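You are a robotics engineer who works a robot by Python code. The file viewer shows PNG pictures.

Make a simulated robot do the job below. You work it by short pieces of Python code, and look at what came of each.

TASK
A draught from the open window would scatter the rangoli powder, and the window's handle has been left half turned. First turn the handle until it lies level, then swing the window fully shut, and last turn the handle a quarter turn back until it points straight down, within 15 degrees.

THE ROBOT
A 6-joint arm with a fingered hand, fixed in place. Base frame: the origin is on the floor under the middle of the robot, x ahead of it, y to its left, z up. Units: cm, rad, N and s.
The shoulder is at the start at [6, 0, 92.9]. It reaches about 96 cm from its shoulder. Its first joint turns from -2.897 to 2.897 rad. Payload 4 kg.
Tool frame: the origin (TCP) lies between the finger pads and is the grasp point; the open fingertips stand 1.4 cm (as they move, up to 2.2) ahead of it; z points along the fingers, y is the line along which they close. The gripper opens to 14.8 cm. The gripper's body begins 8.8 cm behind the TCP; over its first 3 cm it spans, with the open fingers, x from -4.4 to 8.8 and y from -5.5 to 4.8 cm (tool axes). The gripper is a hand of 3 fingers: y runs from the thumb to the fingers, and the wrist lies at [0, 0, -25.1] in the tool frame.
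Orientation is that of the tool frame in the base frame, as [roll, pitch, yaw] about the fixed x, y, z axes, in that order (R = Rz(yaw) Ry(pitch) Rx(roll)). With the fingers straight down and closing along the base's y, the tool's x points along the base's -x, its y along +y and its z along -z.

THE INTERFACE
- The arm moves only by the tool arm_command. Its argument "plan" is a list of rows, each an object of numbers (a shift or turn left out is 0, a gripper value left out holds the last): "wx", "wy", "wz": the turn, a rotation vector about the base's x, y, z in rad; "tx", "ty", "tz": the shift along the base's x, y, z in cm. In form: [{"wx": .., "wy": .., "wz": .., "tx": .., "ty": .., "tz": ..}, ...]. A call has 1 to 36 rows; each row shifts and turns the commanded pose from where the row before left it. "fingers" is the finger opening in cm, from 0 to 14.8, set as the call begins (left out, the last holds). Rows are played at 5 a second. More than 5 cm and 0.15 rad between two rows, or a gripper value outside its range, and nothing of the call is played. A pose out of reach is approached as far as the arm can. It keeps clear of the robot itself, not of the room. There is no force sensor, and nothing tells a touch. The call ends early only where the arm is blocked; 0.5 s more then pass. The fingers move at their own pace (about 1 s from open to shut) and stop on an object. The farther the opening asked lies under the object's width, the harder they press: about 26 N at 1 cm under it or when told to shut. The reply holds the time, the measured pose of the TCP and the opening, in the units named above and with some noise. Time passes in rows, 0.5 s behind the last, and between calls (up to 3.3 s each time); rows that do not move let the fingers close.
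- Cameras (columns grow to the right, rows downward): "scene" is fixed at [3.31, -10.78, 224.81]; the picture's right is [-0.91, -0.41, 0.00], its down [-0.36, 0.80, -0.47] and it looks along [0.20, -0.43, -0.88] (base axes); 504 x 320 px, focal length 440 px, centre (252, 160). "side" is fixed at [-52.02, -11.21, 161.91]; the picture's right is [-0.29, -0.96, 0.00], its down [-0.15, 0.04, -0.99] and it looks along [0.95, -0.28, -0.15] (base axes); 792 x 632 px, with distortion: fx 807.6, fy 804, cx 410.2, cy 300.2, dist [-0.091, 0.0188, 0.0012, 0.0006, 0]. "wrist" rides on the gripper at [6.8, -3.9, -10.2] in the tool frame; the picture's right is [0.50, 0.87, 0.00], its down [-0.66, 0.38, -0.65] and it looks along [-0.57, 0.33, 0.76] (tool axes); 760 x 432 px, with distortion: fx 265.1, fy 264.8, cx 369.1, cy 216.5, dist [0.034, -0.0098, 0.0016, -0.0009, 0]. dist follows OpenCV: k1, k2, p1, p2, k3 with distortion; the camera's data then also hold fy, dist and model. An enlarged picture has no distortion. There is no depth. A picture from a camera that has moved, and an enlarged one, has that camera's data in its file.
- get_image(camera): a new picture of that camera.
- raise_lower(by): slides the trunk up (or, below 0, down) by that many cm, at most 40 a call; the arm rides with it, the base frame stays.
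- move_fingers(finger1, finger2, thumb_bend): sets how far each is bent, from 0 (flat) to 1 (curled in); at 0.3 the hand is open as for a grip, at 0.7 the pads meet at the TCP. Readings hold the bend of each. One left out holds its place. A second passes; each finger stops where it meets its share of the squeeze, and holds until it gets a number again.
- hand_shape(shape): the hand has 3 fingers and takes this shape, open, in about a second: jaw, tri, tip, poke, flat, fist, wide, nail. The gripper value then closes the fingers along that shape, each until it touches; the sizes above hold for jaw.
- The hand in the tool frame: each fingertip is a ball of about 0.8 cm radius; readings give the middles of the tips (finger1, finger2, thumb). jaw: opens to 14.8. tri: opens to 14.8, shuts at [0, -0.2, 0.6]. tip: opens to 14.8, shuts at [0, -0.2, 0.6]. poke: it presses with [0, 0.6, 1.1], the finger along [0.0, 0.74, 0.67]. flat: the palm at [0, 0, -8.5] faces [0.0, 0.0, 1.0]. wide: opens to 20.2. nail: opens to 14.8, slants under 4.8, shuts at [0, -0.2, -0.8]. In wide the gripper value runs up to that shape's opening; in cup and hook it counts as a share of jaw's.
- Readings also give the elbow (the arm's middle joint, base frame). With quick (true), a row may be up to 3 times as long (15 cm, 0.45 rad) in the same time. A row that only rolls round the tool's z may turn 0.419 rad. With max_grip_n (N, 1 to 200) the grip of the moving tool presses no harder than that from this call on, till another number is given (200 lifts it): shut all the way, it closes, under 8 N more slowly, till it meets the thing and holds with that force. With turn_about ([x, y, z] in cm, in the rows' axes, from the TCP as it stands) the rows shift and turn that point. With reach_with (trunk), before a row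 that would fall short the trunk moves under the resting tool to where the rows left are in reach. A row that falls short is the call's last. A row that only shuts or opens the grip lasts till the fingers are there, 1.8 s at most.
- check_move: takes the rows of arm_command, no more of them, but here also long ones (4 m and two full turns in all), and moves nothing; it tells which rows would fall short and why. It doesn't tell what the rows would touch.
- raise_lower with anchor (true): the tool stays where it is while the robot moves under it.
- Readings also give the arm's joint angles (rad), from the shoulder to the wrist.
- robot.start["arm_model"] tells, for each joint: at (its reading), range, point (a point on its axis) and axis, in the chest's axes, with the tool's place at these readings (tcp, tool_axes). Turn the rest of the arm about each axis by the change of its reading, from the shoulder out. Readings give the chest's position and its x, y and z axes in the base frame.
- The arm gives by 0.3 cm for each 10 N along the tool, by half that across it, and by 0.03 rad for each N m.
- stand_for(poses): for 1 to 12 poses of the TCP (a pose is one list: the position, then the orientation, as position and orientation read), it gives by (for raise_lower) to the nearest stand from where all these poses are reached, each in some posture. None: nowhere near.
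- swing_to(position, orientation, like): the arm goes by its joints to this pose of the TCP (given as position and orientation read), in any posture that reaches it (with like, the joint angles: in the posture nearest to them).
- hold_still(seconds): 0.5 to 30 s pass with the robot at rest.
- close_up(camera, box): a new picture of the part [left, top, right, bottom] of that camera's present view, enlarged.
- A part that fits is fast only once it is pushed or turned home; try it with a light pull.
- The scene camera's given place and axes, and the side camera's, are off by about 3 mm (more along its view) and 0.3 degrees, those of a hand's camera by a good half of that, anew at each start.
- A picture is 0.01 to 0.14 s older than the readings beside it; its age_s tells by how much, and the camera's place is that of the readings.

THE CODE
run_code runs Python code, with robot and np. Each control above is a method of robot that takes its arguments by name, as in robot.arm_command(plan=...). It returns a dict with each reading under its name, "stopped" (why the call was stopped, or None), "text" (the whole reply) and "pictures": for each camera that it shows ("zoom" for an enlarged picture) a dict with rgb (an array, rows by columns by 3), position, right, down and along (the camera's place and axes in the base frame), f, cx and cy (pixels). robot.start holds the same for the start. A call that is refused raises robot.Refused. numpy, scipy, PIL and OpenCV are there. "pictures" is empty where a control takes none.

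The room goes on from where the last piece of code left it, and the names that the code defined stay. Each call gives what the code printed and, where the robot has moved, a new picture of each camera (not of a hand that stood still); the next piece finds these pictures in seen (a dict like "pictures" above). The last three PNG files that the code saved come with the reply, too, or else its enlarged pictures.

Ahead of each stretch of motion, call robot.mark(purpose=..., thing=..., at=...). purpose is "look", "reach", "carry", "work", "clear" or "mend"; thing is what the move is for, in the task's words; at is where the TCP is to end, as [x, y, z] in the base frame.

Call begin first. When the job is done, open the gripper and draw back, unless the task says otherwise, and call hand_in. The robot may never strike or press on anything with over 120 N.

Request:
begin()

```text
The code runs in /workdir/runs/start0.
time: 0.0
position: [33.89, -4.85, 124.02]
orientation: [-3.141, 0.0, 3.142]
width: 14.79
shape: jaw
bend: [0.3, 0.3, 0.3]
fingertips: [[7.14, 4.12, 0.59], [-7.1, 4.05, 0.62], [-0.01, -8.18, 0.65]]
joint angles: [0.178, -0.049, 0.0, 1.173, -1.162, 2.716, -2.911]
elbow: [7.85, -0.52, 132.04]
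trunk travel left (down, up): [-36.0, 23.0]
chest position: [0.03, 0.14, 92.86]
chest axes: [[1.0, 0.0, 0.0002], [0.0, 1.0, -0.0003], [-0.0002, 0.0003, 1.0]]
at 0 s; pictures: scene, wrist, side
```

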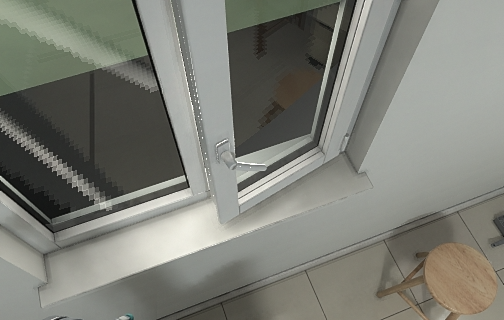

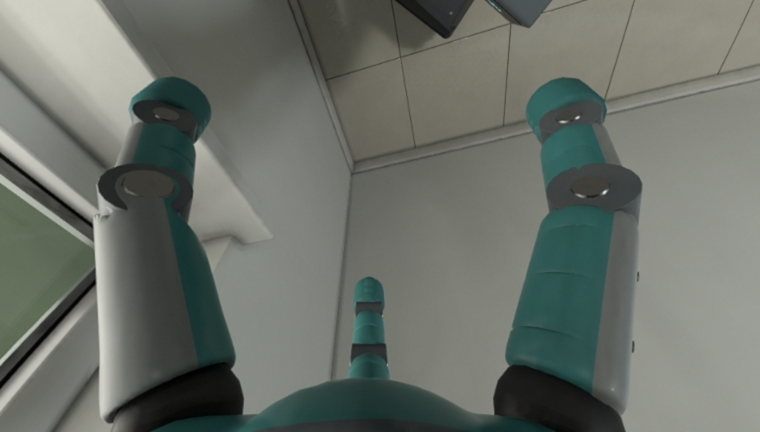

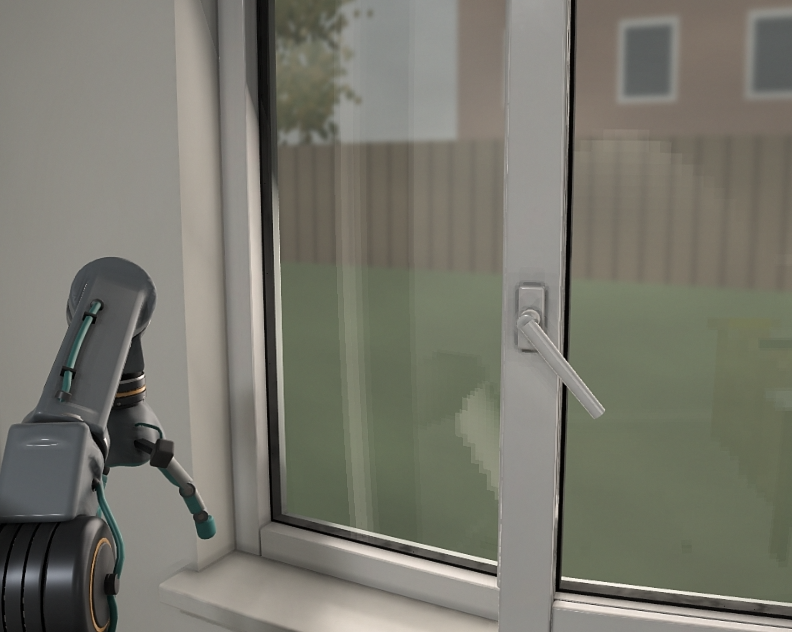

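```python
import pprint
s=robot.start
print(s.keys())
pprint.pprint(s['arm_model'])
for k,p in s['pictures'].items():
    print(k,{a:b for a,b in p.items() if a!='rgb'},p['rgb'].shape)
z1=robot.close_up(camera='side',box=[480,260,660,440])
z2=robot.close_up(camera='scene',box=[190,120,290,200])
print({a:b for a,b in z1['pictures']['zoom'].items() if a!='rgb'},z1['pictures']['zoom']['rgb'].shape)
```

```text
dict_keys(['stopped', 'text', 'time', 'position', 'orientation', 'width', 'shape', 'bend', 'fingertips', 'joint angles', 'elbow', 'trunk travel left (down, up)', 'chest position', 'chest axes', 'pictures', 'arm_model'])
{'at': [0.17837, -0.04922, 0.0, 1.17251, -1.16239, 2.71538, -2.91156],
 'axis': [[-0.0002, 0.0003, -1.0],
          [0.1775, 0.9841, 0.0003],
          [0.0, 0.0, 0.0],
          [0.1775, 0.9841, 0.0003],
          [0.8872, -0.1602, 0.4326],
          [0.8432, 0.1975, -0.5],
          [0.0001, 0.0004, -1.0]],
 'point': [[6.01, -0.02, -16.55],
           [6.01, -0.03, 0.05],
           [5.45, 0.07, 11.8],
           [7.82, -0.37, 39.4],
           [15.07, -1.68, 47.11],
           [33.89, -5.07, 56.28],
           [33.89, -5.07, 49.28]],
 'range': [[-2.86234, 2.86234],
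           [-1.46608, 2.05949],
           [0.0, 0.0],
           [0.03491, 2.56563],
           [-2.86234, 2.86234],
           [-2.86234, 2.86234],
           [-3.00197, 3.00197]],
 'slides': [False, False, False, False, False, False, False],
 'tcp': [33.89, -5.06, 31.22],
 'tool_axes': [[-1.0, 0.0002, -0.0001],
               [0.0002, 1.0, 0.0004],
               [0.0001, 0.0004, -1.0]]}
scene {'position': array([  3.31, -10.78, 224.81]), 'right': array([-0.9114, -0.4115,  0.    ]), 'down': array([-0.3623,  0.8024, -0.4743]), 'along': array([ 0.1952, -0.4323, -0.8804]), 'f': 439.6, 'cx': 252.0, 'cy': 160.0, 'age_s': 0.038} (320, 504, 3)
wrist {'position': array([ 27.06,  -8.79, 134.36]), 'right': array([-0.5004,  0.8658, -0.002 ]), 'down': array([0.6549, 0.3801, 0.6532]), 'along': array([ 0.5663,  0.3255, -0.7572]), 'f': 265.1, 'cx': 369.1, 'cy': 216.5, 'fy': 264.8, 'dist': array([ 0.034 , -0.0098,  0.0016, -0.0009,  0.    ]), 'model': 'radial', 'age_s': 0.042} (432, 760, 3)
side {'position': array([-52.02, -11.21, 161.91]), 'right': array([-0.2867, -0.958 ,  0.    ]), 'down': array([-0.1452,  0.0435, -0.9884]), 'along': array([ 0.947 , -0.2834, -0.1516]), 'f': 807.6, 'cx': 410.2, 'cy': 300.2, 'fy': 804.0, 'dist': array([-0.091 ,  0.0188,  0.0012,  0.0006,  0.    ]), 'model': 'radial', 'age_s': 0.022} (632, 792, 3)
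{'position': array([-52.02, -11.21, 161.91]), 'right': array([-0.2867, -0.958 ,  0.    ]), 'down': array([-0.1452,  0.0435, -0.9884]), 'along': array([ 0.947 , -0.2834, -0.1516]), 'f': 2796.9, 'cx': -162.3, 'cy': 141.2, 'age_s': 0.022} (632, 792, 3)
at 0 s; pictures: 002_zoom.png, 003_zoom.png
```

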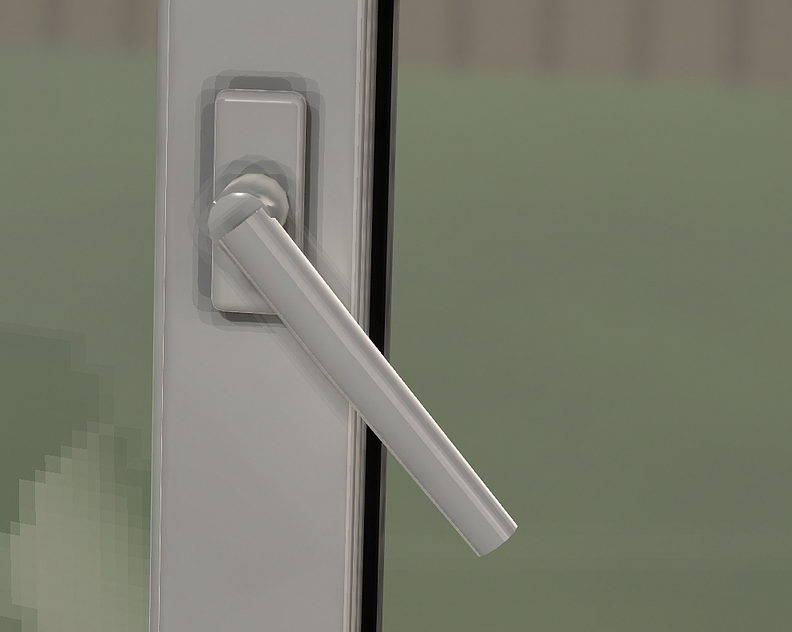

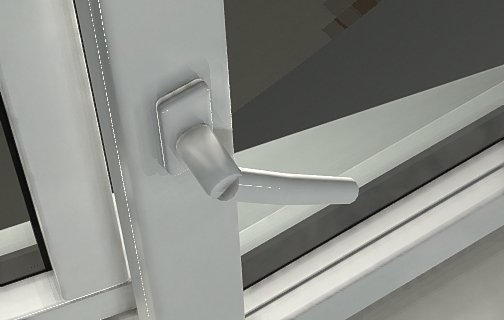

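```python
import cv2
from PIL import Image
def ray(p,uv):
    u,v=uv
    f=p['f']; fy=p.get('fy',f)
    if 'dist' in p and p['dist'] is not None:
        K=np.array([[f,0,p['cx']],[0,fy,p['cy']],[0,0,1.]])
        xy=cv2.undistortPoints(np.array([[[u,v]]],float),K,np.array(p['dist'],float))[0,0]
    else: xy=np.array([(u-p['cx'])/f,(v-p['cy'])/fy])
    d=np.array(p['along'])+xy[0]*np.array(p['right'])+xy[1]*np.array(p['down'])
    return np.array(p['position'],float),d/np.linalg.norm(d)
def proj(p,X):
    X=np.atleast_2d(np.array(X,float))-p['position']
    c=np.stack([X@p['right'],X@p['down'],X@p['along']],1)
    x=c[:,0]/c[:,2];y=c[:,1]/c[:,2]
    if 'dist' in p:
        k1,k2,p1,p2,k3=p['dist'];r2=x*x+y*y
        q=1+k1*r2+k2*r2**2+k3*r2**3
        x,y=x*q+2*p1*x*y+p2*(r2+2*x*x),y*q+p1*(r2+2*y*y)+2*p2*x*y
    return np.stack([p['f']*x+p['cx'],p.get('fy',p['f'])*y+p['cy']],1)
def tri(*obs):
    A=np.zeros((3,3));b=np.zeros(3);R=[]
    for p,uv in obs:
        o,d=ray(p,uv);M=np.eye(3)-np.outer(d,d);A+=M;b+=M@o;R.append((M,o))
    X=np.linalg.solve(A,b)
    return X.round(2),[round(float(np.linalg.norm(M@(X-o))),2) for M,o in R]
def hit(p,uv,n,c):
    o,d=ray(p,uv);n=np.array(n,float)
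    return o+d*((c-o@n)/(d@n))
Z1=z1['pictures']['zoom'];Z2=z2['pictures']['zoom']
print('tip',tri((Z1,(498,542)),(Z2,(357,191))))
print('hub front',tri((Z1,(234,217)),(Z2,(226,189))))
print('plate TL',tri((Z1,(217,92)),(Z2,(157,107))))
print('plate TR',tri((Z1,(305,95)),(Z2,(205,81))))
print('plate BL',tri((Z1,(214,308)),(Z2,(168,175))))
z3=robot.close_up(camera='scene',box=[280,100,400,200])
z4=robot.close_up(camera='scene',box=[165,160,285,240])
z5=robot.close_up(camera='side',box=[440,480,660,632])
```

```text
tip (array([ 18.96, -52.95, 137.69]), [0.12, 0.12])
hub front (array([ 23.23, -46.01, 147.02]), [0.05, 0.05])
plate TL (array([ 27.44, -47.28, 150.18]), [0.05, 0.05])
plate TR (array([ 25.94, -49.57, 150.2 ]), [0.05, 0.05])
plate BL (array([ 27.29, -47.22, 143.33]), [0.09, 0.09])
at 0 s; pictures: 004_zoom.png, 005_zoom.png, 006_zoom.png
```

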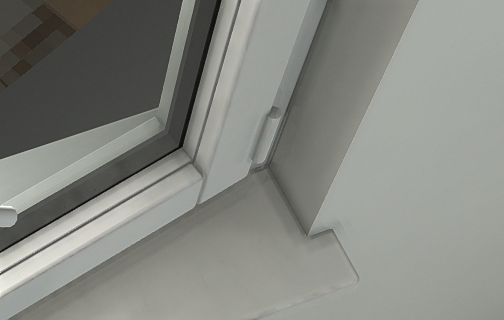

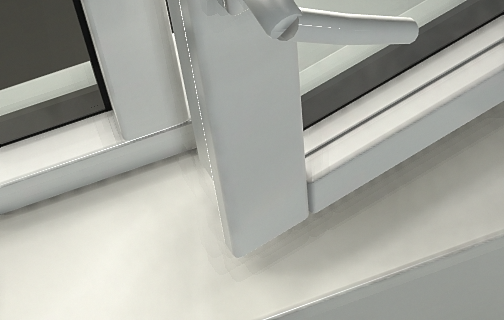

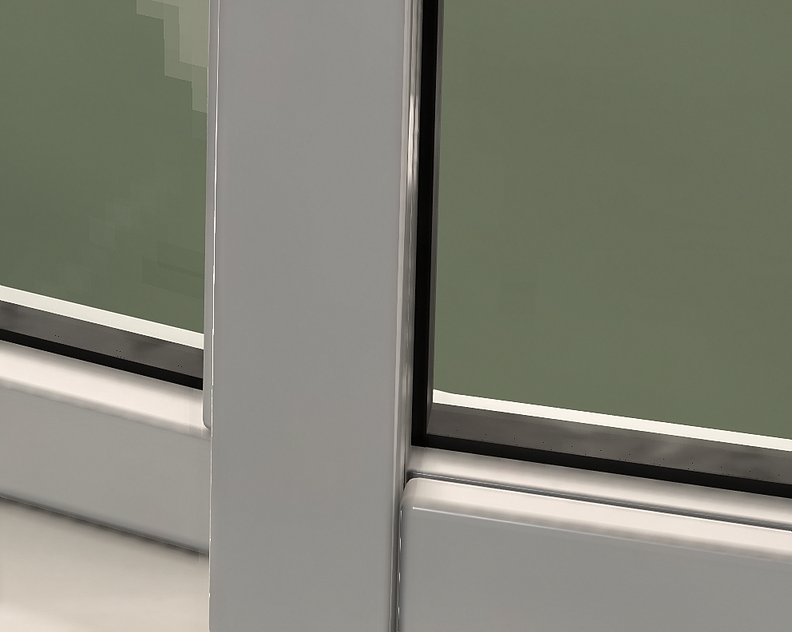

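```python
Z3=z3['pictures']['zoom'];Z4=z4['pictures']['zoom'];Z5=z5['pictures']['zoom']
SC=s['pictures']['scene'];SD=s['pictures']['side']
print('bottom rail top inner corner',tri((Z4,(311,182)),(Z5,(405,510))),tri((Z4,(307,157)),(Z5,(412,447))))
def H(p,uv,z): return hit(p,uv,[0,0,1],z).round(2)
def ang(a,b): d=b-a; return np.degrees(np.arctan2(d[1],d[0])).round(2), np.linalg.norm(d).round(2)
z6=robot.close_up(camera='scene',box=[20,210,170,320])
z7=robot.close_up(camera='side',box=[150,480,350,632])
z8=robot.close_up(camera='scene',box=[320,120,380,170])
```

```text
bottom rail top inner corner (array([ 25.47, -51.7 , 112.29]), [0.03, 0.03]) (array([ 26.19, -52.45, 114.03]), [0.14, 0.14])
at 0 s; pictures: 007_zoom.png, 008_zoom.png, 009_zoom.png
```

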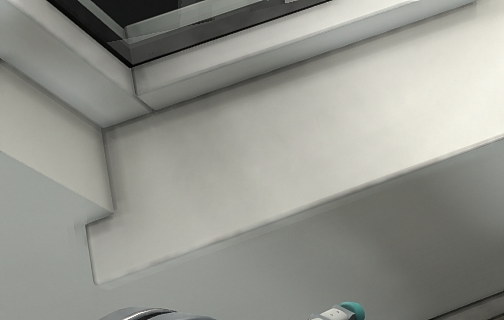

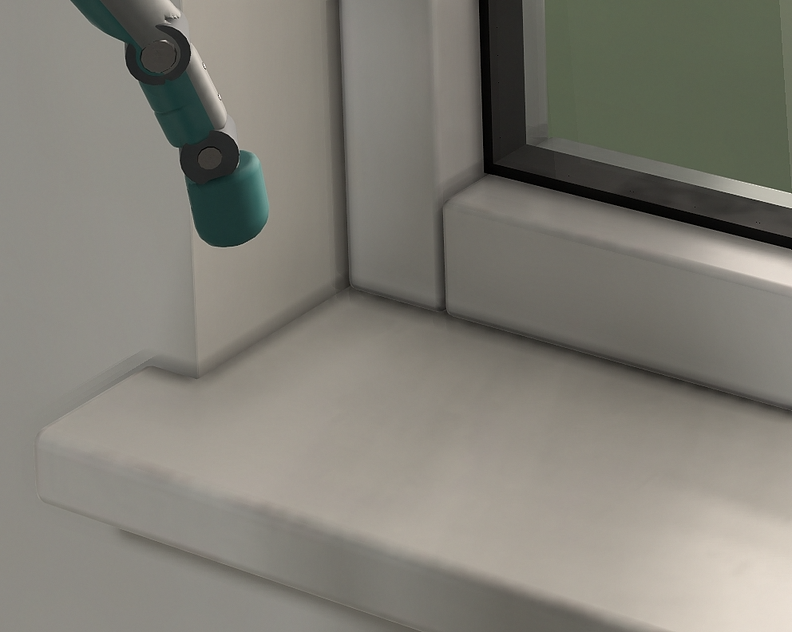

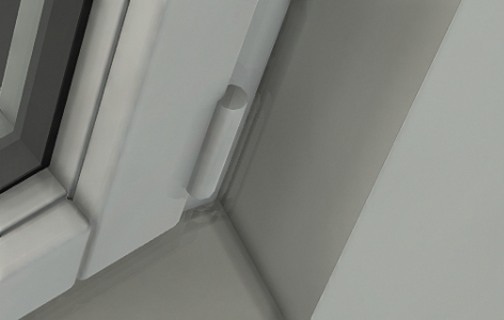

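```python
Z6=z6['pictures']['zoom'];Z7=z7['pictures']['zoom'];Z8=z8['pictures']['zoom']
print('reveal inner corner',tri((Z6,(104,128)),(Z7,(351,287))))
print('reveal outer corner',tri((Z6,(113,214)),(Z7,(198,378))))
print('sill corner',tri((Z6,(95,281)),(Z7,(40,432))))
print('frame joint',tri((Z6,(154,111)),(Z7,(445,311))))
print('glass corner',tri((Z6,(133,67)),(Z7,(485,175))))
for zs in (102,103,104):
    a=H(Z6,(113,214),zs); b=H(Z3,(309,236),zs); print(zs,'reveal outer',a,b,ang(b,a))
    a=H(Z6,(104,128),zs); b=H(Z3,(268,168),zs); print(zs,'reveal inner',a,b,ang(b,a))
    a=H(Z6,(95,281),zs); b=H(Z3,(358,279),zs); print(zs,'sill',a,b,ang(b,a))
a=H(Z4,(311,182),112.3);b=H(Z3,(203,178),112.3);print('rail top',a,b,ang(b,a))
a=H(Z4,(307,157),114.0);b=H(Z3,(181,148),114.0);print('rail glass',a,b,ang(b,a))
for zs in (104,105,106,107):
    a=H(Z4,(309,217),zs);b=H(Z3,(197,205),zs);print(zs,'rail bottom',a,b,ang(b,a), H(Z4,(236,257),zs),H(Z8,(180,224),zs))
```

```text
reveal inner corner (array([ 71.59, -19.07, 102.63]), [0.06, 0.06])
reveal outer corner (array([ 65.82, -12.7 , 102.46]), [0.11, 0.11])
sill corner (array([ 63.72,  -6.93, 102.21]), [0.02, 0.02])
frame joint (array([ 68.11, -22.5 , 102.74]), [0.1, 0.1])
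glass corner (array([ 69.99, -24.63, 107.51]), [0.06, 0.06])
102 reveal outer [ 66.05 -12.6  102.  ] [ -1.56 -80.23 102.  ] (np.float64(45.01), np.float64(95.63))
102 reveal inner [ 71.94 -19.05 102.  ] [  4.52 -85.83 102.  ] (np.float64(44.73), np.float64(94.89))
102 sill [ 63.82  -6.9  102.  ] [ -7.26 -77.75 102.  ] (np.float64(44.91), np.float64(100.36))
103 reveal outer [ 65.54 -12.59 103.  ] [ -1.52 -79.66 103.  ] (np.float64(45.0), np.float64(94.84))
103 reveal inner [ 71.38 -18.98 103.  ] [  4.51 -85.22 103.  ] (np.float64(44.73), np.float64(94.12))
103 sill [ 63.33  -6.93 103.  ] [ -7.18 -77.2  103.  ] (np.float64(44.9), np.float64(99.55))
104 reveal outer [ 65.03 -12.57 104.  ] [ -1.48 -79.1  104.  ] (np.float64(45.01), np.float64(94.07))
104 reveal inner [ 70.82 -18.91 104.  ] [  4.5 -84.6 104. ] (np.float64(44.73), np.float64(93.35))
104 sill [ 62.84  -6.97 104.  ] [ -7.09 -76.66 104.  ] (np.float64(44.9), np.float64(98.73))
rail top [ 25.47 -51.67 112.3 ] [  9.49 -76.09 112.3 ] (np.float64(56.8), np.float64(29.18))
rail glass [ 26.17 -52.6  114.  ] [ 12.28 -77.22 114.  ] (np.float64(60.57), np.float64(28.27))
104 rail bottom [ 26.07 -52.13 104.  ] [  9.46 -77.85 104.  ] (np.float64(57.15), np.float64(30.62)) [ 29.58 -47.16 104.  ] [  6.   -82.94 104.  ]
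105 rail bottom [ 25.89 -51.78 105.  ] [  9.41 -77.29 105.  ] (np.float64(57.14), np.float64(30.37)) [ 29.36 -46.86 105.  ] [  5.98 -82.34 105.  ]
106 rail bottom [ 25.7  -51.44 106.  ] [  9.36 -76.74 106.  ] (np.float64(57.14), np.float64(30.12)) [ 29.15 -46.56 106.  ] [  5.95 -81.74 106.  ]
107 rail bottom [ 25.51 -51.1  107.  ] [  9.31 -76.18 107.  ] (np.float64(57.14), np.float64(29.86)) [ 28.93 -46.26 107.  ] [  5.93 -81.15 107.  ]
at 0 s; pictures: none, as the robot has not moved
```

```python
from scipy.spatial.transform import Rotation as Rot
from scipy.optimize import least_squares
AM=s['arm_model']
def fk(q,chest=np.array([0.03,0.14,92.86])):
    R=np.eye(3);t=np.zeros(3);pts=[]
    for i in range(7):
        ax=np.array(AM['axis'][i]);pt=np.array(AM['point'][i])
        pts.append(R@pt+t+chest)
        if np.linalg.norm(ax)<.5: continue
        Ri=Rot.from_rotvec(ax/np.linalg.norm(ax)*(q[i]-AM['at'][i])).as_matrix()
        t=t+R@(pt-Ri@pt);R=R@Ri
    return R@np.array(AM['tcp'])+t+chest, R@np.array(AM['tool_axes']).T, pts
idx=[0,1,3,4,5,6]
lo=np.array([AM['range'][i][0] for i in idx]);hi=np.array([AM['range'][i][1] for i in idx])
def ik(p,R,q0,dz=0,bounded=True):
    ch=np.array([0.03,0.14,92.86+dz])
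    def f(x):
        q=np.zeros(7);q[idx]=x
        P,Q,_=fk(q,ch)
        return np.r_[P-p,30*Rot.from_matrix(Q@R.T).as_rotvec()]
    x0=np.array(q0)[idx]
    r=least_squares(f,np.clip(x0,lo+1e-4,hi-1e-4),bounds=(lo,hi)) if bounded else least_squares(f,x0)
    q=np.zeros(7);q[idx]=r.x
    return q,np.linalg.norm(r.fun)
z9=robot.close_up(camera='scene',box=[208,132,272,180])
z10=robot.close_up(camera='side',box=[500,275,612,425])
```

```text
at 0 s; pictures: 010_zoom.png, 011_zoom.png
```

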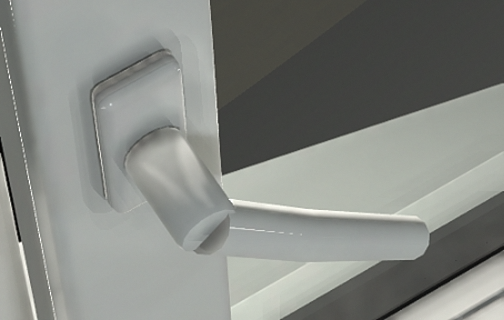

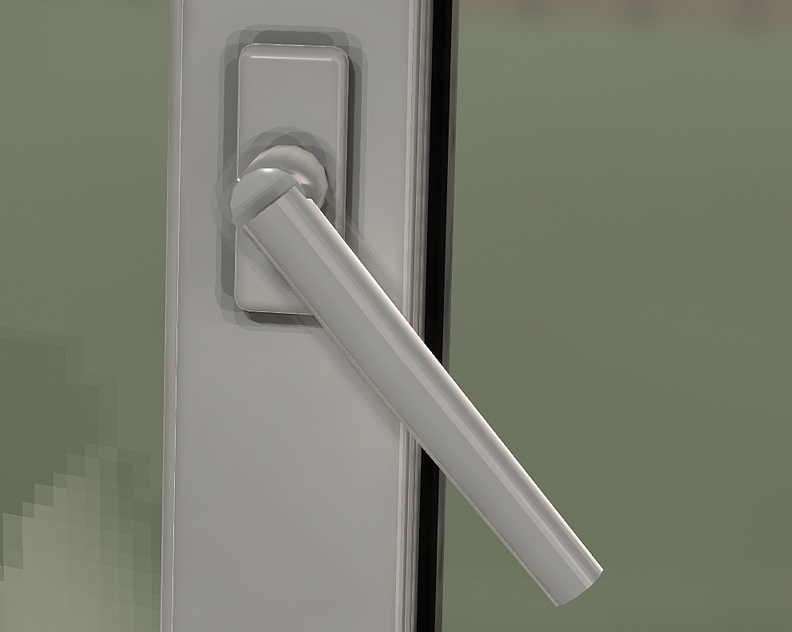

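```python
Z9=z9['pictures']['zoom'];Z10=z10['pictures']['zoom']
o,d1=ray(Z10,(279,212));_,d2=ray(Z10,(581,588));nn=np.cross(d1,d2);nn/=np.linalg.norm(nn)
th=np.radians(57.0);t0=np.array([np.cos(th),np.sin(th),0]);n0=np.array([-np.sin(th),np.cos(th),0])
def tn(P): return np.array([P@t0,P@n0,P[2]]).round(2)
for uv in [(235,226),(270,231),(300,234),(330,235),(360,236),(395,237),(422,237)]:
    P=hit(Z9,uv,nn,nn@o);print(uv,P.round(2),tn(P))
for name,a,b in [('neck base',(154,153),(286,186)),('neck front',(208,231),(271,207)),('TL',(97,97),(244,52)),('TR',(178,57),(344,56)),('BL',(116,210),(240,305))]:
    P,e=tri((Z9,a),(Z10,b));print(name,P,tn(P),e)
print('face',tn(np.array([25.47,-51.67,112.3])))
# hinge: vertical plane from the scene camera
for uv in [(234,97),(201,190)]:
    for z in (104,106,108,112,114,116):
        P=H(Z8,uv,z);print(uv,z,P,tn(P), 'ab',((P[0]+P[1])/2**.5).round(2),((P[1]-P[0])/2**.5).round(2))
print(Z10['f'],Z9['f'])
```

```text
(235, 226) [ 22.93 -47.08 145.9 ] [-26.99 -44.87 145.9 ]
(270, 231) [ 22.2  -47.96 144.6 ] [-28.14 -44.74 144.6 ]
(300, 234) [ 21.59 -48.83 143.37] [-29.19 -44.7  143.37]
(330, 235) [ 21.02 -49.84 141.97] [-30.35 -44.77 141.97]
(360, 236) [ 20.42 -50.88 140.53] [-31.55 -44.84 140.53]
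(395, 237) [ 19.71 -52.16 138.77] [-33.01 -44.94 138.77]
(422, 237) [ 19.16 -53.24 137.31] [-34.21 -45.07 137.31]
neck base [ 26.03 -47.99 146.74] [-26.07 -47.97 146.74] [0.04, 0.04]
neck front [ 23.37 -46.29 146.74] [-26.09 -44.81 146.74] [0.08, 0.08]
TL [ 27.42 -47.39 150.06] [-24.81 -48.81 150.06] [0.02, 0.02]
TR [ 25.85 -49.53 150.1 ] [-27.46 -48.66 150.1 ] [0.04, 0.04]
BL [ 27.18 -47.27 143.41] [-24.84 -48.54 143.41] [0.07, 0.07]
face [-29.46 -49.5  112.3 ]
(234, 97) 104 [  5.9  -90.99 104.  ] [-73.1 -54.5 104. ] ab -60.17 -68.51
(234, 97) 106 [  5.86 -89.66 106.  ] [-72.   -53.75 106.  ] ab -59.26 -67.54
(234, 97) 108 [  5.82 -88.34 108.  ] [-70.92 -52.99 108.  ] ab -58.35 -66.58
(234, 97) 112 [  5.73 -85.68 112.  ] [-68.74 -51.47 112.  ] ab -56.53 -64.64
(234, 97) 114 [  5.69 -84.35 114.  ] [-67.64 -50.71 114.  ] ab -55.62 -63.67
(234, 97) 116 [  5.65 -83.03 116.  ] [-66.56 -49.96 116.  ] ab -54.72 -62.71
(201, 190) 104 [  5.68 -85.19 104.  ] [-68.35 -51.16 104.  ] ab -56.22 -64.25
(201, 190) 106 [  5.64 -83.96 106.  ] [-67.34 -50.46 106.  ] ab -55.38 -63.36
(201, 190) 108 [  5.6  -82.73 108.  ] [-66.33 -49.75 108.  ] ab -54.54 -62.46
(201, 190) 112 [  5.52 -80.26 112.  ] [-64.31 -48.34 112.  ] ab -52.85 -60.66
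(201, 190) 114 [  5.48 -79.03 114.  ] [-63.3  -47.64 114.  ] ab -52.01 -59.76
(201, 190) 116 [  5.44 -77.8  116.  ] [-62.29 -46.94 116.  ] ab -51.17 -58.86
3367.0 2930.6
at 0 s; pictures: none, as the robot has not moved
```

```python
UP=np.array([0,0,1.])
HINGE=np.array([5.55,-81.5,0])
HUB0=-26.08*t0-44.8*n0+np.array([0,0,146.74])
PHI0=np.degrees(np.arctan2(34.21-26.08,146.74-137.31));print(HUB0,PHI0)
def pose(phi,sw,sg=1,r=7.5,back=0,yoff=0.5):
    # phi: lever angle from down (deg); sw: closing swing (deg)
    Rz=Rot.from_euler('z',-sw,degrees=True).as_matrix()
    hub=HINGE+Rz@(HUB0-HINGE);t=Rz@t0;n=Rz@n0
    l=-np.sin(np.radians(phi))*t-np.cos(np.radians(phi))*UP
    x=sg*l;z=-n;y=np.cross(z,x)
    return hub+r*l+back*n+yoff*y, np.stack([x,y,z],1)
q0=np.array(s['joint angles']);P0=np.array(s['position']);R0=Rot.from_euler('xyz',s['orientation']).as_matrix()
np.set_printoptions(precision=2,suppress=True,linewidth=160)
def interp(Pa,Ra,Pb,Rb,N):
    rv=Rot.from_matrix(Rb@Ra.T).as_rotvec()
    return [(Pa+(Pb-Pa)*k/N,Rot.from_rotvec(rv*k/N).as_matrix()@Ra) for k in range(1,N+1)]
for sg in (1,-1):
  for dz in (0,10,18):
    Pp,Rp=pose(PHI0,0,sg,back=10)
    print('sg',sg,'dz',dz,'turn',np.degrees(Rot.from_matrix(Rp@R0.T).magnitude()))
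    q=q0.copy();worst=0
    for P,R in interp(P0+[0,0,dz],R0,Pp,Rp,30):
        q,e=ik(P,R,q,dz);worst=max(worst,e)
    print('  pre',q,round(worst,2))
    last=(PHI0,0,10)
    for key in [(PHI0,0,0),(90,0,0),(90,13,0),(0,13,0),(0,13,10)]:
        worst=0
        for k in range(1,9):
            v=np.array(last)+(np.array(key)-np.array(last))*k/8
            q,e=ik(*pose(v[0],v[1],sg,back=v[2]),q,dz);worst=max(worst,e)
        last=key
        print('  ',np.array(key),q,round(worst,2),'elbow',fk(q,np.array([0,0,92.86+dz]))[2][3])
```

```text
[ 23.36825541 -46.27235718 146.74      ] 40.76600895070954
sg 1 dz 0 turn 90.24084349642791
  pre [ 1.48 -0.19  0.    1.32  0.48  0.89 -3.  ] 17.8
   [40.77  0.    0.  ] [ 1.38  0.    0.    1.12  0.47  0.89 -3.  ] 17.33 elbow [  6.75  -3.88 132.11]
   [90  0  0] [ 1.14 -0.13  0.    1.49 -0.14  0.12 -3.  ] 20.07 elbow [  5.5    1.09 132.28]
   [90 13  0] [ 1.14  0.03  0.    1.31 -0.18  0.18 -3.  ] 19.07 elbow [  8.04  -4.45 132.  ]
   [ 0 13  0] [ 1.33 -0.01  0.    1.45  1.15  0.63 -3.  ] 11.59 elbow [  6.81  -3.28 132.16]
   [ 0 13 10] [ 1.5  -0.22  0.    1.61  1.07  0.81 -3.  ] 1.96 elbow [  5.65   4.82 132.  ]
sg 1 dz 10 turn 90.24084349642791
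  pre [ 1.35 -0.34  0.    1.76  0.51  0.53 -3.  ] 19.77
   [40.77  0.    0.  ] [ 1.27 -0.14  0.    1.58  0.51  0.52 -3.  ] 19.37 elbow [  5.48   1.68 142.26]
   [90  0  0] [ 1.77  0.13  0.    1.4  -1.18 -1.41 -1.13] 19.52 elbow [  4.3   -8.63 141.31]
   [90 13  0] [ 1.52  0.09  0.    1.45 -1.39 -0.83 -1.31] 0.0 elbow [  6.4   -7.48 141.59]
   [ 0 13  0] [ 1.34 -0.03  0.    1.82 -1.06 -0.67 -0.23] 0.0 elbow [  6.59  -2.51 142.22]
   [ 0 13 10] [ 1.54 -0.24  0.    2.01 -1.12 -0.89 -0.07] 0.0 elbow [  5.84   5.52 141.91]
sg 1 dz 18 turn 90.24084349642791
  pre [ 1.27 -0.4   0.    2.01  0.54  0.32 -3.  ] 21.24
   [40.77  0.    0.  ] [ 1.2  -0.18  0.    1.81  0.55  0.31 -3.  ] 20.89 elbow [  4.82   3.08 150.16]
   [90  0  0] [ 1.77  0.12  0.    1.67 -1.08 -1.42 -1.4 ] 19.73 elbow [  4.34  -8.4  149.37]
   [90 13  0] [ 1.52  0.09  0.    1.71 -1.09 -0.87 -1.68] 0.0 elbow [  6.39  -7.32 149.62]
   [ 0 13  0] [ 1.34  0.01  0.    2.03 -0.71 -0.81 -0.57] 0.0 elbow [  7.    -4.25 150.06]
   [ 0 13 10] [ 1.54 -0.19  0.    2.24 -0.84 -0.99 -0.39] 0.0 elbow [  5.9    3.69 150.13]
sg -1 dz 0 turn 174.54641488920504
  pre [ 2.01  0.03  0.    1.35  1.02  1.73 -1.06] 1.28
   [40.77  0.    0.  ] [ 1.75  0.11  0.    1.26  1.09  1.39 -0.89] 0.0 elbow [  4.64  -7.82 131.5 ]
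   [90  0  0] [ 1.77  0.26  0.    0.85  0.97  1.46 -1.5 ] 0.0 elbow [  3.35 -13.38 129.87]
   [90 13  0] [ 1.52  0.21  0.    0.91  0.86  0.96 -1.2 ] 0.0 elbow [  6.63 -12.   130.43]
   [ 0 13  0] [ 1.36 -0.    0.    1.46  1.23  0.66  0.03] 0.0 elbow [  6.78  -3.69 132.12]
   [ 0 13 10] [ 1.57 -0.2   0.    1.66  1.22  0.9  -0.08] 0.0 elbow [  6.     4.14 132.08]
sg -1 dz 10 turn 174.54641488920504
  pre [ 2.01 -0.    0.    1.72  1.06  1.73 -1.39] 0.0
   [40.77  0.    0.  ] [ 1.75  0.07  0.    1.64  1.23  1.39 -1.25] 0.0 elbow [  4.91  -6.26 141.79]
   [90  0  0] [ 1.77  0.13  0.    1.37  1.14  1.41 -1.9 ] 0.0 elbow [  4.26  -8.81 141.27]
   [90 13  0] [ 1.52  0.1   0.    1.41  1.28  0.84 -1.7 ] 0.0 elbow [  6.41  -7.65 141.55]
   [ 0 13  0] [ 1.36 -0.02  0.    1.8   1.72  0.69 -0.57] 0.0 elbow [  6.64  -3.03 142.18]
   [ 0 13 10] [ 1.57 -0.22  0.    2.    1.54  0.92 -0.54] 0.0 elbow [  6.     4.84 142.  ]
sg -1 dz 18 turn 174.54641488920504
  pre [ 2.01  0.03  0.    1.94  1.09  1.74 -1.65] 0.0
   [40.77  0.    0.  ] [ 1.75  0.09  0.    1.86  1.32  1.42 -1.53] 0.0 elbow [  4.73  -7.33 149.6 ]
   [90  0  0] [ 1.77  0.12  0.    1.64  1.24  1.42 -2.18] 0.0 elbow [  4.36  -8.32 149.38]
   [90 13  0] [ 1.52  0.09  0.    1.68  1.57  0.86 -2.09] 0.0 elbow [  6.39  -7.23 149.64]
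   [ 0 13  0] [ 1.36  0.03  0.    2.01  1.98  0.83 -0.98] 0.0 elbow [  7.    -4.76 150.01]
   [ 0 13 10] [ 1.57 -0.17  0.    2.22  1.74  1.02 -0.91] 0.0 elbow [  6.     3.   150.19]
at 0 s; pictures: none, as the robot has not moved
```

```python
SG=-1
Pp,Rp=pose(PHI0,0,SG,back=9)
qp,e=ik(Pp,Rp,[2.0,0.03,0,1.35,1.02,1.73,-1.06]);print(qp,e,Pp)
HP=np.array([[7.9,4.9,1.4],[-7.9,4.9,1.4],[0,-9,1.4],[8.8,-5.5,-10],[-4.4,4.8,-10],[0,0,-25]])
def ab(P): return np.stack([(P[...,0]+P[...,1])/2**.5,(P[...,1]-P[...,0])/2**.5,P[...,2]],-1)
def rows_from(poses,P,R):
    out=[]
    for Pn,Rn in poses:
        w=Rot.from_matrix(Rn@R.T).as_rotvec();d=Pn-P
        out.append(dict(tx=float(d[0]),ty=float(d[1]),tz=float(d[2]),wx=float(w[0]),wy=float(w[1]),wz=float(w[2])))
        P,R=Pn,Rn
    return out
def rowmax(rows): return max(np.linalg.norm([r['tx'],r['ty'],r['tz']]) for r in rows),max(np.linalg.norm([r['wx'],r['wy'],r['wz']]) for r in rows)
N=12
for k in range(N+1):
    q=q0+(qp-q0)*k/N
    P,R,_=fk(q);W=HP@R.T+P
    print(k,P,'z',R[:,2],'minb',ab(W)[:,1].min().round(1),'min n',(W@n0).min().round(1))
print('cartesian')
for sign in (0,1):
    rv=Rot.from_matrix(Rp@R0.T).as_rotvec();a=np.linalg.norm(rv)
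    if sign: rv=-rv/a*(2*np.pi-a)
    q=q0.copy();print(rv)
    for k in range(1,25):
        P=P0+(Pp-P0)*k/24;R=Rot.from_rotvec(rv*k/24).as_matrix()@R0
        q,e=ik(P,R,q)
        if k%2==0: print(k,q,round(e,2),R[:,2])
```

```text
[ 1.98  0.04  0.    1.35  1.03  1.69 -1.04] 3.5696659515279805e-12 [ 12.95 -45.8  141.39]
0 [ 33.92  -4.89 124.06] z [-0.  0. -1.] minb -33.8 min n -36.0
1 [ 34.46  -6.92 123.59] z [ 0.04  0.09 -0.99] minb -34.2 min n -38.1
2 [ 35.03  -9.15 123.39] z [ 0.11  0.18 -0.98] minb -36.6 min n -41.2
3 [ 35.58 -11.67 123.52] z [ 0.2   0.24 -0.95] minb -40.2 min n -44.2
4 [ 36.01 -14.56 124.  ] z [ 0.32  0.28 -0.9 ] minb -43.8 min n -47.0
5 [ 36.16 -17.87 124.89] z [ 0.45  0.29 -0.84] minb -47.1 min n -49.3
6 [ 35.84 -21.63 126.19] z [ 0.59  0.26 -0.77] minb -49.9 min n -51.0
7 [ 34.84 -25.79 127.93] z [ 0.72  0.19 -0.67] minb -52.0 min n -51.9
8 [ 32.93 -30.24 130.06] z [ 0.82  0.09 -0.56] minb -53.2 min n -51.6
9 [ 29.9  -34.79 132.56] z [ 0.9  -0.05 -0.43] minb -53.2 min n -50.1
10 [ 25.59 -39.13 135.35] z [ 0.93 -0.21 -0.3 ] minb -51.9 min n -47.2
11 [ 19.93 -42.94 138.33] z [ 0.91 -0.38 -0.15] minb -49.0 min n -42.9
12 [ 12.95 -45.8  141.39] z [ 0.84 -0.54  0.  ] minb -44.8 min n -37.2
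cartesian
[ 1.73 -1.29 -2.15]
2 [ 0.47 -0.1   0.    1.18 -0.93  2.66 -2.89] 0.0 [ 0.12  0.13 -0.98]
4 [ 0.78 -0.11  0.    1.18 -0.76  2.71 -2.96] 0.0 [ 0.26  0.24 -0.94]
6 [ 1.06 -0.1   0.    1.2  -0.6   2.76 -3.  ] 0.46 [ 0.4   0.31 -0.86]
8 [ 1.3  -0.08  0.    1.22 -0.47  2.81 -3.  ] 0.94 [ 0.55  0.34 -0.76]
10 [ 1.49 -0.04  0.    1.25 -0.34  2.86 -2.97] 1.05 [ 0.69  0.33 -0.65]
12 [ 1.65 -0.    0.    1.26 -0.19  2.86 -2.84] 0.83 [ 0.81  0.28 -0.52]
14 [ 1.77  0.04  0.    1.25 -0.01  2.83 -2.65] 0.0 [ 0.9   0.19 -0.4 ]
16 [ 1.86  0.06  0.    1.29  0.29  2.61 -2.31] 0.0 [ 0.96  0.07 -0.28]
18 [ 1.92  0.06  0.    1.32  0.54  2.4  -1.98] 0.0 [ 0.98 -0.07 -0.17]
20 [ 1.97  0.06  0.    1.35  0.75  2.18 -1.67] 0.0 [ 0.97 -0.23 -0.09]
22 [ 1.99  0.05  0.    1.36  0.92  1.94 -1.36] 0.0 [ 0.92 -0.39 -0.03]
24 [ 1.98  0.04  0.    1.35  1.03  1.69 -1.04] 0.0 [ 0.84 -0.54 -0.  ]
[-1.83  1.38  2.29]
2 [ 0.11 -0.1   0.    1.27 -1.28  2.61 -3.  ] 3.18 [-0.1  -0.16 -0.98]
4 [ 0.03 -0.16  0.    1.42 -1.37  2.43 -3.  ] 6.48 [-0.16 -0.33 -0.93]
6 [-0.02 -0.23  0.    1.58 -1.47  2.26 -3.  ] 9.25 [-0.18 -0.5  -0.84]
8 [-0.02 -0.29  0.    1.76 -1.57  2.07 -3.  ] 11.49 [-0.16 -0.66 -0.74]
10 [ 0.05 -0.36  0.    1.94 -1.67  1.82 -3.  ] 13.08 [-0.1  -0.79 -0.61]
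12 [ 0.25 -0.45  0.    2.1  -1.76  1.44 -3.  ] 13.61 [-0.   -0.88 -0.47]
14 [ 0.67 -0.56  0.    2.2  -1.79  0.8  -3.  ] 12.28 [ 0.12 -0.93 -0.34]
16 [ 1.17 -0.6   0.    2.16 -1.73  0.07 -3.  ] 8.73 [ 0.27 -0.94 -0.22]
18 [ 1.46 -0.52  0.    1.84 -2.25 -0.57 -2.31] 0.0 [ 0.42 -0.9  -0.12]
20 [ 1.79 -0.38  0.    1.78 -1.51 -1.   -2.94] 0.0 [ 0.58 -0.81 -0.05]
22 [ 1.94 -0.17  0.    1.55 -1.28 -1.43 -3.  ] 1.71 [ 0.72 -0.69 -0.01]
24 [ 2.    0.08  0.    1.22 -1.1  -1.76 -3.  ] 2.13 [ 0.84 -0.54 -0.  ]
at 0 s; pictures: none, as the robot has not moved
```

```python
def ease(N,ramp=3):
    v=np.array([min(1,(k+.6)/ramp,(N-k-.4)/ramp) for k in range(N)]);return np.cumsum(v)/v.sum()
N=27
poses=[];q=q0.copy()
Pm=np.array([22,-24,131.])
for u in ease(N):
    R=fk(q0+(qp-q0)*u)[1]
    P=(1-u)**2*P0+2*u*(1-u)*np.array([21,-27,130.])+u*u*Pp
    poses.append((P,R))
    q,e=ik(P,R,q);W=HP@R.T+P
    print(round(u,2),P,q,round(e,2),'minb',ab(W)[:,1].min().round(1),'min n',(W@n0).min().round(1))
rows=rows_from(poses,P0,R0);print(rowmax(rows))
print(robot.check_move(plan=rows)['text'])
```

```text
0.01 [ 33.68  -5.22 124.12] [ 0.2  -0.05  0.    1.18 -1.15  2.72 -2.91] 0.0 minb -33.7 min n -35.8
0.03 [ 33.11  -6.19 124.39] [ 0.26 -0.06  0.    1.17 -1.15  2.74 -2.93] 0.0 minb -33.7 min n -35.6
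0.07 [ 32.21  -7.76 124.83] [ 0.37 -0.07  0.    1.16 -1.14  2.79 -2.97] 0.0 minb -33.6 min n -36.4
0.11 [ 31.18  -9.57 125.37] [ 0.49 -0.07  0.    1.16 -1.11  2.82 -3.  ] 0.19 minb -33.4 min n -37.2
0.15 [ 30.16 -11.37 125.92] [ 0.61 -0.08  0.    1.16 -1.06  2.83 -3.  ] 0.56 minb -34.4 min n -38.0
0.19 [ 29.16 -13.15 126.49] [ 0.73 -0.08  0.    1.16 -1.01  2.84 -3.  ] 0.94 minb -35.7 min n -38.8
0.23 [ 28.18 -14.92 127.08] [ 0.85 -0.08  0.    1.16 -0.96  2.86 -3.  ] 1.32 minb -37.0 min n -39.5
0.27 [ 27.22 -16.68 127.68] [ 0.98 -0.07  0.    1.17 -0.9   2.86 -3.  ] 1.71 minb -38.2 min n -40.2
0.31 [ 26.27 -18.43 128.31] [ 1.09 -0.06  0.    1.16 -0.83  2.86 -2.97] 2.14 minb -39.4 min n -40.7
0.36 [ 25.34 -20.17 128.95] [ 1.19 -0.05  0.    1.16 -0.76  2.86 -2.93] 2.51 minb -40.5 min n -41.2
0.4 [ 24.42 -21.9  129.62] [ 1.29 -0.04  0.    1.15 -0.69  2.86 -2.88] 2.79 minb -41.4 min n -41.6
0.44 [ 23.53 -23.61 130.3 ] [ 1.38 -0.02  0.    1.14 -0.62  2.86 -2.82] 2.95 minb -42.3 min n -41.9
0.48 [ 22.64 -25.31 131.  ] [ 1.47  0.01  0.    1.12 -0.54  2.86 -2.75] 2.97 minb -43.1 min n -42.0
0.52 [ 21.78 -27.01 131.71] [ 1.55  0.03  0.    1.1  -0.46  2.86 -2.67] 2.8 minb -43.8 min n -42.1
0.56 [ 20.93 -28.69 132.45] [ 1.62  0.06  0.    1.08 -0.39  2.86 -2.58] 2.44 minb -44.3 min n -42.0
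0.6 [ 20.1  -30.36 133.2 ] [ 1.69  0.09  0.    1.04 -0.31  2.86 -2.49] 1.84 minb -44.7 min n -41.8
0.64 [ 19.28 -32.01 133.98] [ 1.76  0.12  0.    1.   -0.23  2.86 -2.38] 1.01 minb -45.0 min n -41.5
0.69 [ 18.48 -33.66 134.77] [ 1.81  0.16  0.    0.96 -0.14  2.85 -2.25] 0.0 minb -45.2 min n -41.1
0.73 [ 17.7  -35.29 135.58] [ 1.86  0.16  0.    0.99  0.09  2.66 -2.01] 0.0 minb -45.3 min n -40.6
0.77 [ 16.93 -36.92 136.41] [ 1.9   0.15  0.    1.03  0.27  2.51 -1.82] 0.0 minb -45.3 min n -40.1
0.81 [ 16.18 -38.53 137.25] [ 1.93  0.14  0.    1.08  0.42  2.36 -1.64] 0.0 minb -45.2 min n -39.5
0.85 [ 15.45 -40.13 138.12] [ 1.96  0.12  0.    1.13  0.56  2.22 -1.49] 0.0 minb -45.1 min n -38.9
0.89 [ 14.73 -41.72 139.  ] [ 1.98  0.1   0.    1.19  0.7   2.08 -1.35] 0.0 minb -44.9 min n -38.4
0.93 [ 14.03 -43.3  139.9 ] [ 1.99  0.08  0.    1.25  0.83  1.93 -1.22] 0.0 minb -44.8 min n -37.9
0.97 [ 13.44 -44.65 140.7 ] [ 1.99  0.06  0.    1.3   0.93  1.8  -1.12] 0.0 minb -44.8 min n -37.5
0.99 [ 13.08 -45.48 141.2 ] [ 1.99  0.04  0.    1.34  1.    1.72 -1.06] 0.0 minb -44.8 min n -37.3
1.0 [ 12.95 -45.8  141.39] [ 1.98  0.04  0.    1.35  1.03  1.69 -1.04] 0.0 minb -44.8 min n -37.2
(np.float64(2.1470284049864423), np.float64(0.1435197686907109))
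would fall short: row 4, 5, 6, 7, 9, 10, 11, 12, 13, 14, 15, 16 (row 4: joint 5, 6 at its end (1 is at the shoulder); short by 0.3 cm and 0.017 rad; another posture of the arm reaches the last pose; with reach_with the robot looks for a place from which the rows are in reach)
fingertips at the last pose, as now bent (base frame): [[14.3, -45.0, 149.5], [9.2, -52.8, 138.8], [16.8, -41.1, 136.1]]
at 0 s; pictures: scene, wrist, side
```

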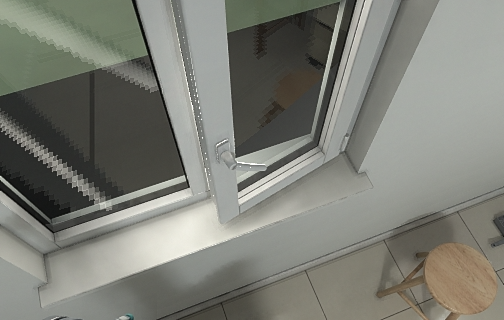

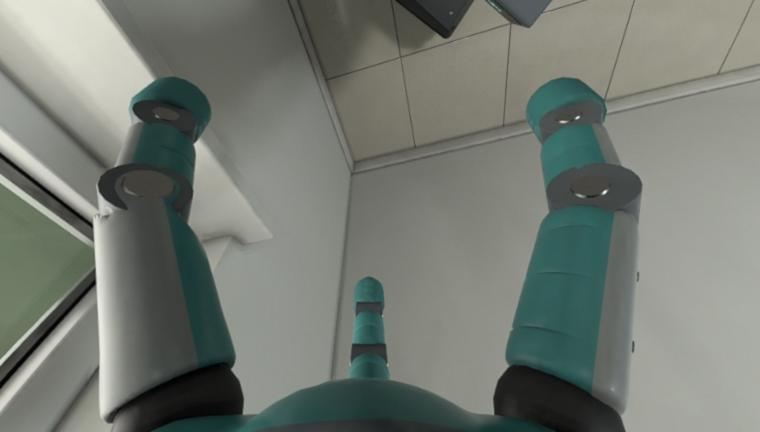

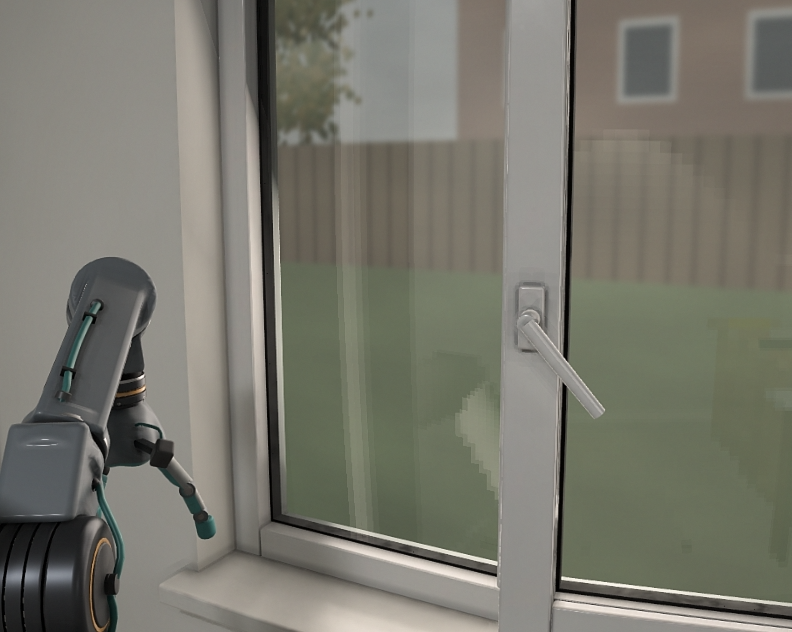

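```python
def qpath(c,u):
    q=q0+(qp-q0)*u;q=q.copy();q[idx]+=c*4*u*(1-u);return q
def cost(c):
    r=[];Pl,Rl=fk(q0)[:2];M=16
    for k in range(1,M+1):
        q=qpath(c,k/M);P,R,_=fk(q);W=HP@R.T+P
        r+=list((P-Pl)*0.3)+list(Rot.from_matrix(R@Rl.T).as_rotvec()*8)
        r.append(max(0,-45.5-ab(W)[:,1].min()));r.append(max(0,-41-(W@n0).min()))
        r+=[20*max(0,q[5]-2.72),20*max(0,-2.912-q[6])]
        Pl,Rl=P,R
    return np.r_[r,c*0.5]
c=least_squares(cost,np.zeros(6)).x;print(c)
us=np.linspace(0,1,200);FK=[fk(qpath(c,u))[:2] for u in us]
L=np.r_[0,np.cumsum([max(np.linalg.norm(FK[i+1][0]-FK[i][0])/5,Rot.from_matrix(FK[i+1][1]@FK[i][1].T).magnitude()/.15) for i in range(199)])];print(L[-1])
N=26;poses=[]
for e_ in ease(N):
    u=np.interp(e_*L[-1],L,us);q=qpath(c,u);P,R,_=fk(q);poses.append((P,R));W=HP@R.T+P
    print(round(u,2),P,q,'minb',ab(W)[:,1].min().round(1),'min n',(W@n0).min().round(1))
rows=rows_from(poses,P0,R0);print(rowmax(rows))
print(robot.check_move(plan=rows)['text'])
```

```text
[ 0.52 -0.16  0.08  0.06  0.3  -0.44]
20.82945012608905
0.01 [ 33.7   -5.21 124.08] [ 0.21 -0.05  0.    1.18 -1.14  2.72 -2.91] minb -33.7 min n -35.8
0.03 [ 33.13  -6.04 124.15] [ 0.28 -0.06  0.    1.19 -1.1   2.72 -2.91] minb -33.5 min n -35.7
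0.06 [ 32.24  -7.27 124.35] [ 0.39 -0.08  0.    1.2  -1.02  2.72 -2.9 ] minb -33.0 min n -36.3
0.09 [ 31.31  -8.56 124.69] [ 0.53 -0.1   0.    1.22 -0.93  2.72 -2.89] minb -32.7 min n -37.0
0.13 [ 30.48  -9.77 125.15] [ 0.66 -0.11  0.    1.23 -0.84  2.72 -2.87] minb -33.8 min n -37.7
0.17 [ 29.75 -10.95 125.72] [ 0.79 -0.12  0.    1.25 -0.75  2.71 -2.84] minb -35.0 min n -38.4
0.21 [ 29.1  -12.16 126.38] [ 0.91 -0.14  0.    1.27 -0.66  2.7  -2.81] minb -36.1 min n -39.1
0.25 [ 28.49 -13.42 127.13] [ 1.03 -0.15  0.    1.28 -0.56  2.69 -2.77] minb -37.2 min n -39.7
0.3 [ 27.91 -14.77 127.95] [ 1.15 -0.16  0.    1.29 -0.46  2.66 -2.72] minb -38.2 min n -40.2
0.34 [ 27.31 -16.23 128.84] [ 1.26 -0.16  0.    1.31 -0.36  2.64 -2.67] minb -39.2 min n -40.7
0.39 [ 26.67 -17.8  129.77] [ 1.37 -0.17  0.    1.32 -0.26  2.61 -2.61] minb -40.1 min n -41.0
0.43 [ 25.96 -19.49 130.75] [ 1.47 -0.17  0.    1.33 -0.15  2.57 -2.53] minb -40.9 min n -41.1
0.48 [ 25.16 -21.29 131.76] [ 1.57 -0.16  0.    1.34 -0.05  2.53 -2.45] minb -41.6 min n -41.1
0.53 [ 24.27 -23.2  132.78] [ 1.65 -0.16  0.    1.35  0.06  2.47 -2.36] minb -42.1 min n -41.0
0.58 [ 23.28 -25.19 133.82] [ 1.73 -0.15  0.    1.35  0.16  2.42 -2.26] minb -42.5 min n -40.7
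0.63 [ 22.2  -27.25 134.85] [ 1.8  -0.14  0.    1.36  0.27  2.36 -2.15] minb -42.8 min n -40.2
0.68 [ 21.05 -29.37 135.86] [ 1.86 -0.13  0.    1.36  0.37  2.29 -2.03] minb -42.9 min n -39.7
0.73 [ 19.86 -31.52 136.84] [ 1.9  -0.11  0.    1.37  0.47  2.21 -1.91] minb -43.0 min n -39.1
0.77 [ 18.66 -33.7  137.77] [ 1.94 -0.09  0.    1.37  0.57  2.14 -1.78] minb -43.1 min n -38.5
0.82 [ 17.47 -35.88 138.64] [ 1.96 -0.07  0.    1.37  0.66  2.06 -1.65] minb -43.2 min n -38.0
0.86 [ 16.33 -38.06 139.43] [ 1.98 -0.05  0.    1.36  0.75  1.98 -1.51] minb -43.3 min n -37.5
0.9 [ 15.27 -40.23 140.12] [ 1.99 -0.03  0.    1.36  0.83  1.9  -1.38] minb -43.5 min n -37.2
0.94 [ 14.29 -42.38 140.71] [ 1.99 -0.    0.    1.36  0.91  1.82 -1.25] minb -43.9 min n -37.0
0.97 [ 13.52 -44.24 141.12] [ 1.99  0.02  0.    1.35  0.97  1.75 -1.13] minb -44.3 min n -37.1
0.99 [ 13.1  -45.37 141.32] [ 1.99  0.03  0.    1.35  1.01  1.71 -1.06] minb -44.6 min n -37.2
1.0 [ 12.95 -45.8  141.39] [ 1.98  0.04  0.    1.35  1.03  1.69 -1.04] minb -44.8 min n -37.2
(np.float64(2.653601846688514), np.float64(0.13467366769504446))
every row is in reach
fingertips at the last pose, as now bent (base frame): [[14.3, -45.0, 149.5], [9.2, -52.8, 138.8], [16.8, -41.1, 136.1]]
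at 0 s; pictures: scene, wrist, side
```

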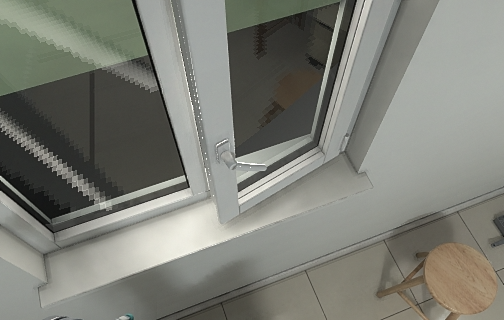

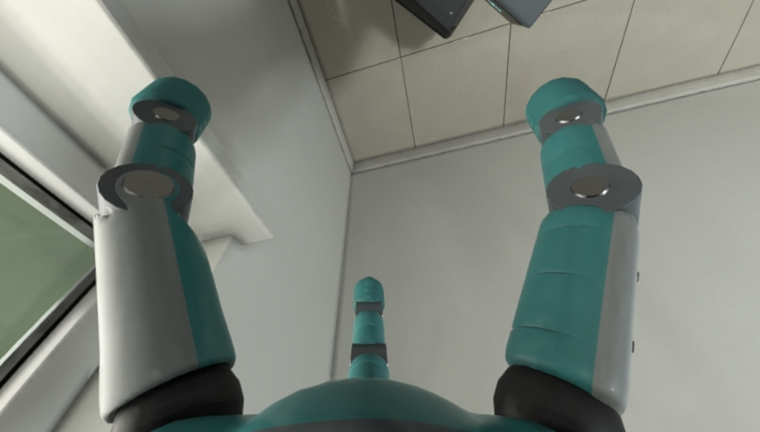

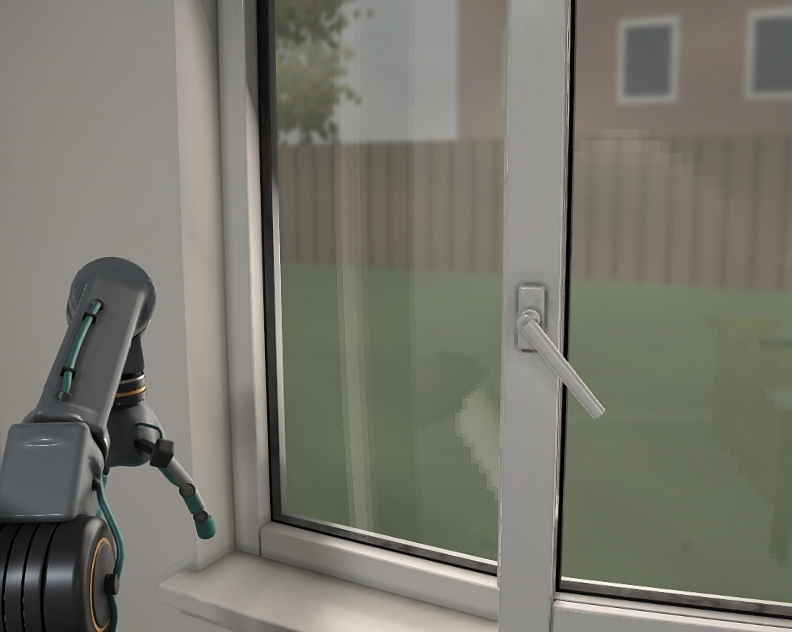

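```python
robot.mark(purpose='reach',thing="window's handle",at=[float(v) for v in Pp])
r=robot.arm_command(plan=rows,fingers=10)
print(r['text'])
CP,CR=poses[-1]
```

```text
time: 6.4
position: [12.81, -46.06, 141.65]
orientation: [1.569, -0.861, 0.999]
width: 9.85
shape: jaw
bend: [0.43, 0.43, 0.43]
fingertips: [[5.01, 2.93, 0.57], [-5.01, 2.95, 0.55], [0.06, -5.76, 0.58]]
joint angles: [1.977, 0.04, 0.0, 1.34, 1.028, 1.686, -1.028]
elbow: [3.79, -4.84, 131.81]
joints allow a turn about the tool's z of: [4.014, -1.92]
trunk travel left (down, up): [-36.0, 23.0]
chest position: [-0.01, 0.1, 92.86]
chest axes: [[1.0, 0.0, 0.0007], [0.0, 1.0, 0.0001], [-0.0007, -0.0001, 1.0]]
at 6 s; pictures: scene, wrist, side
```

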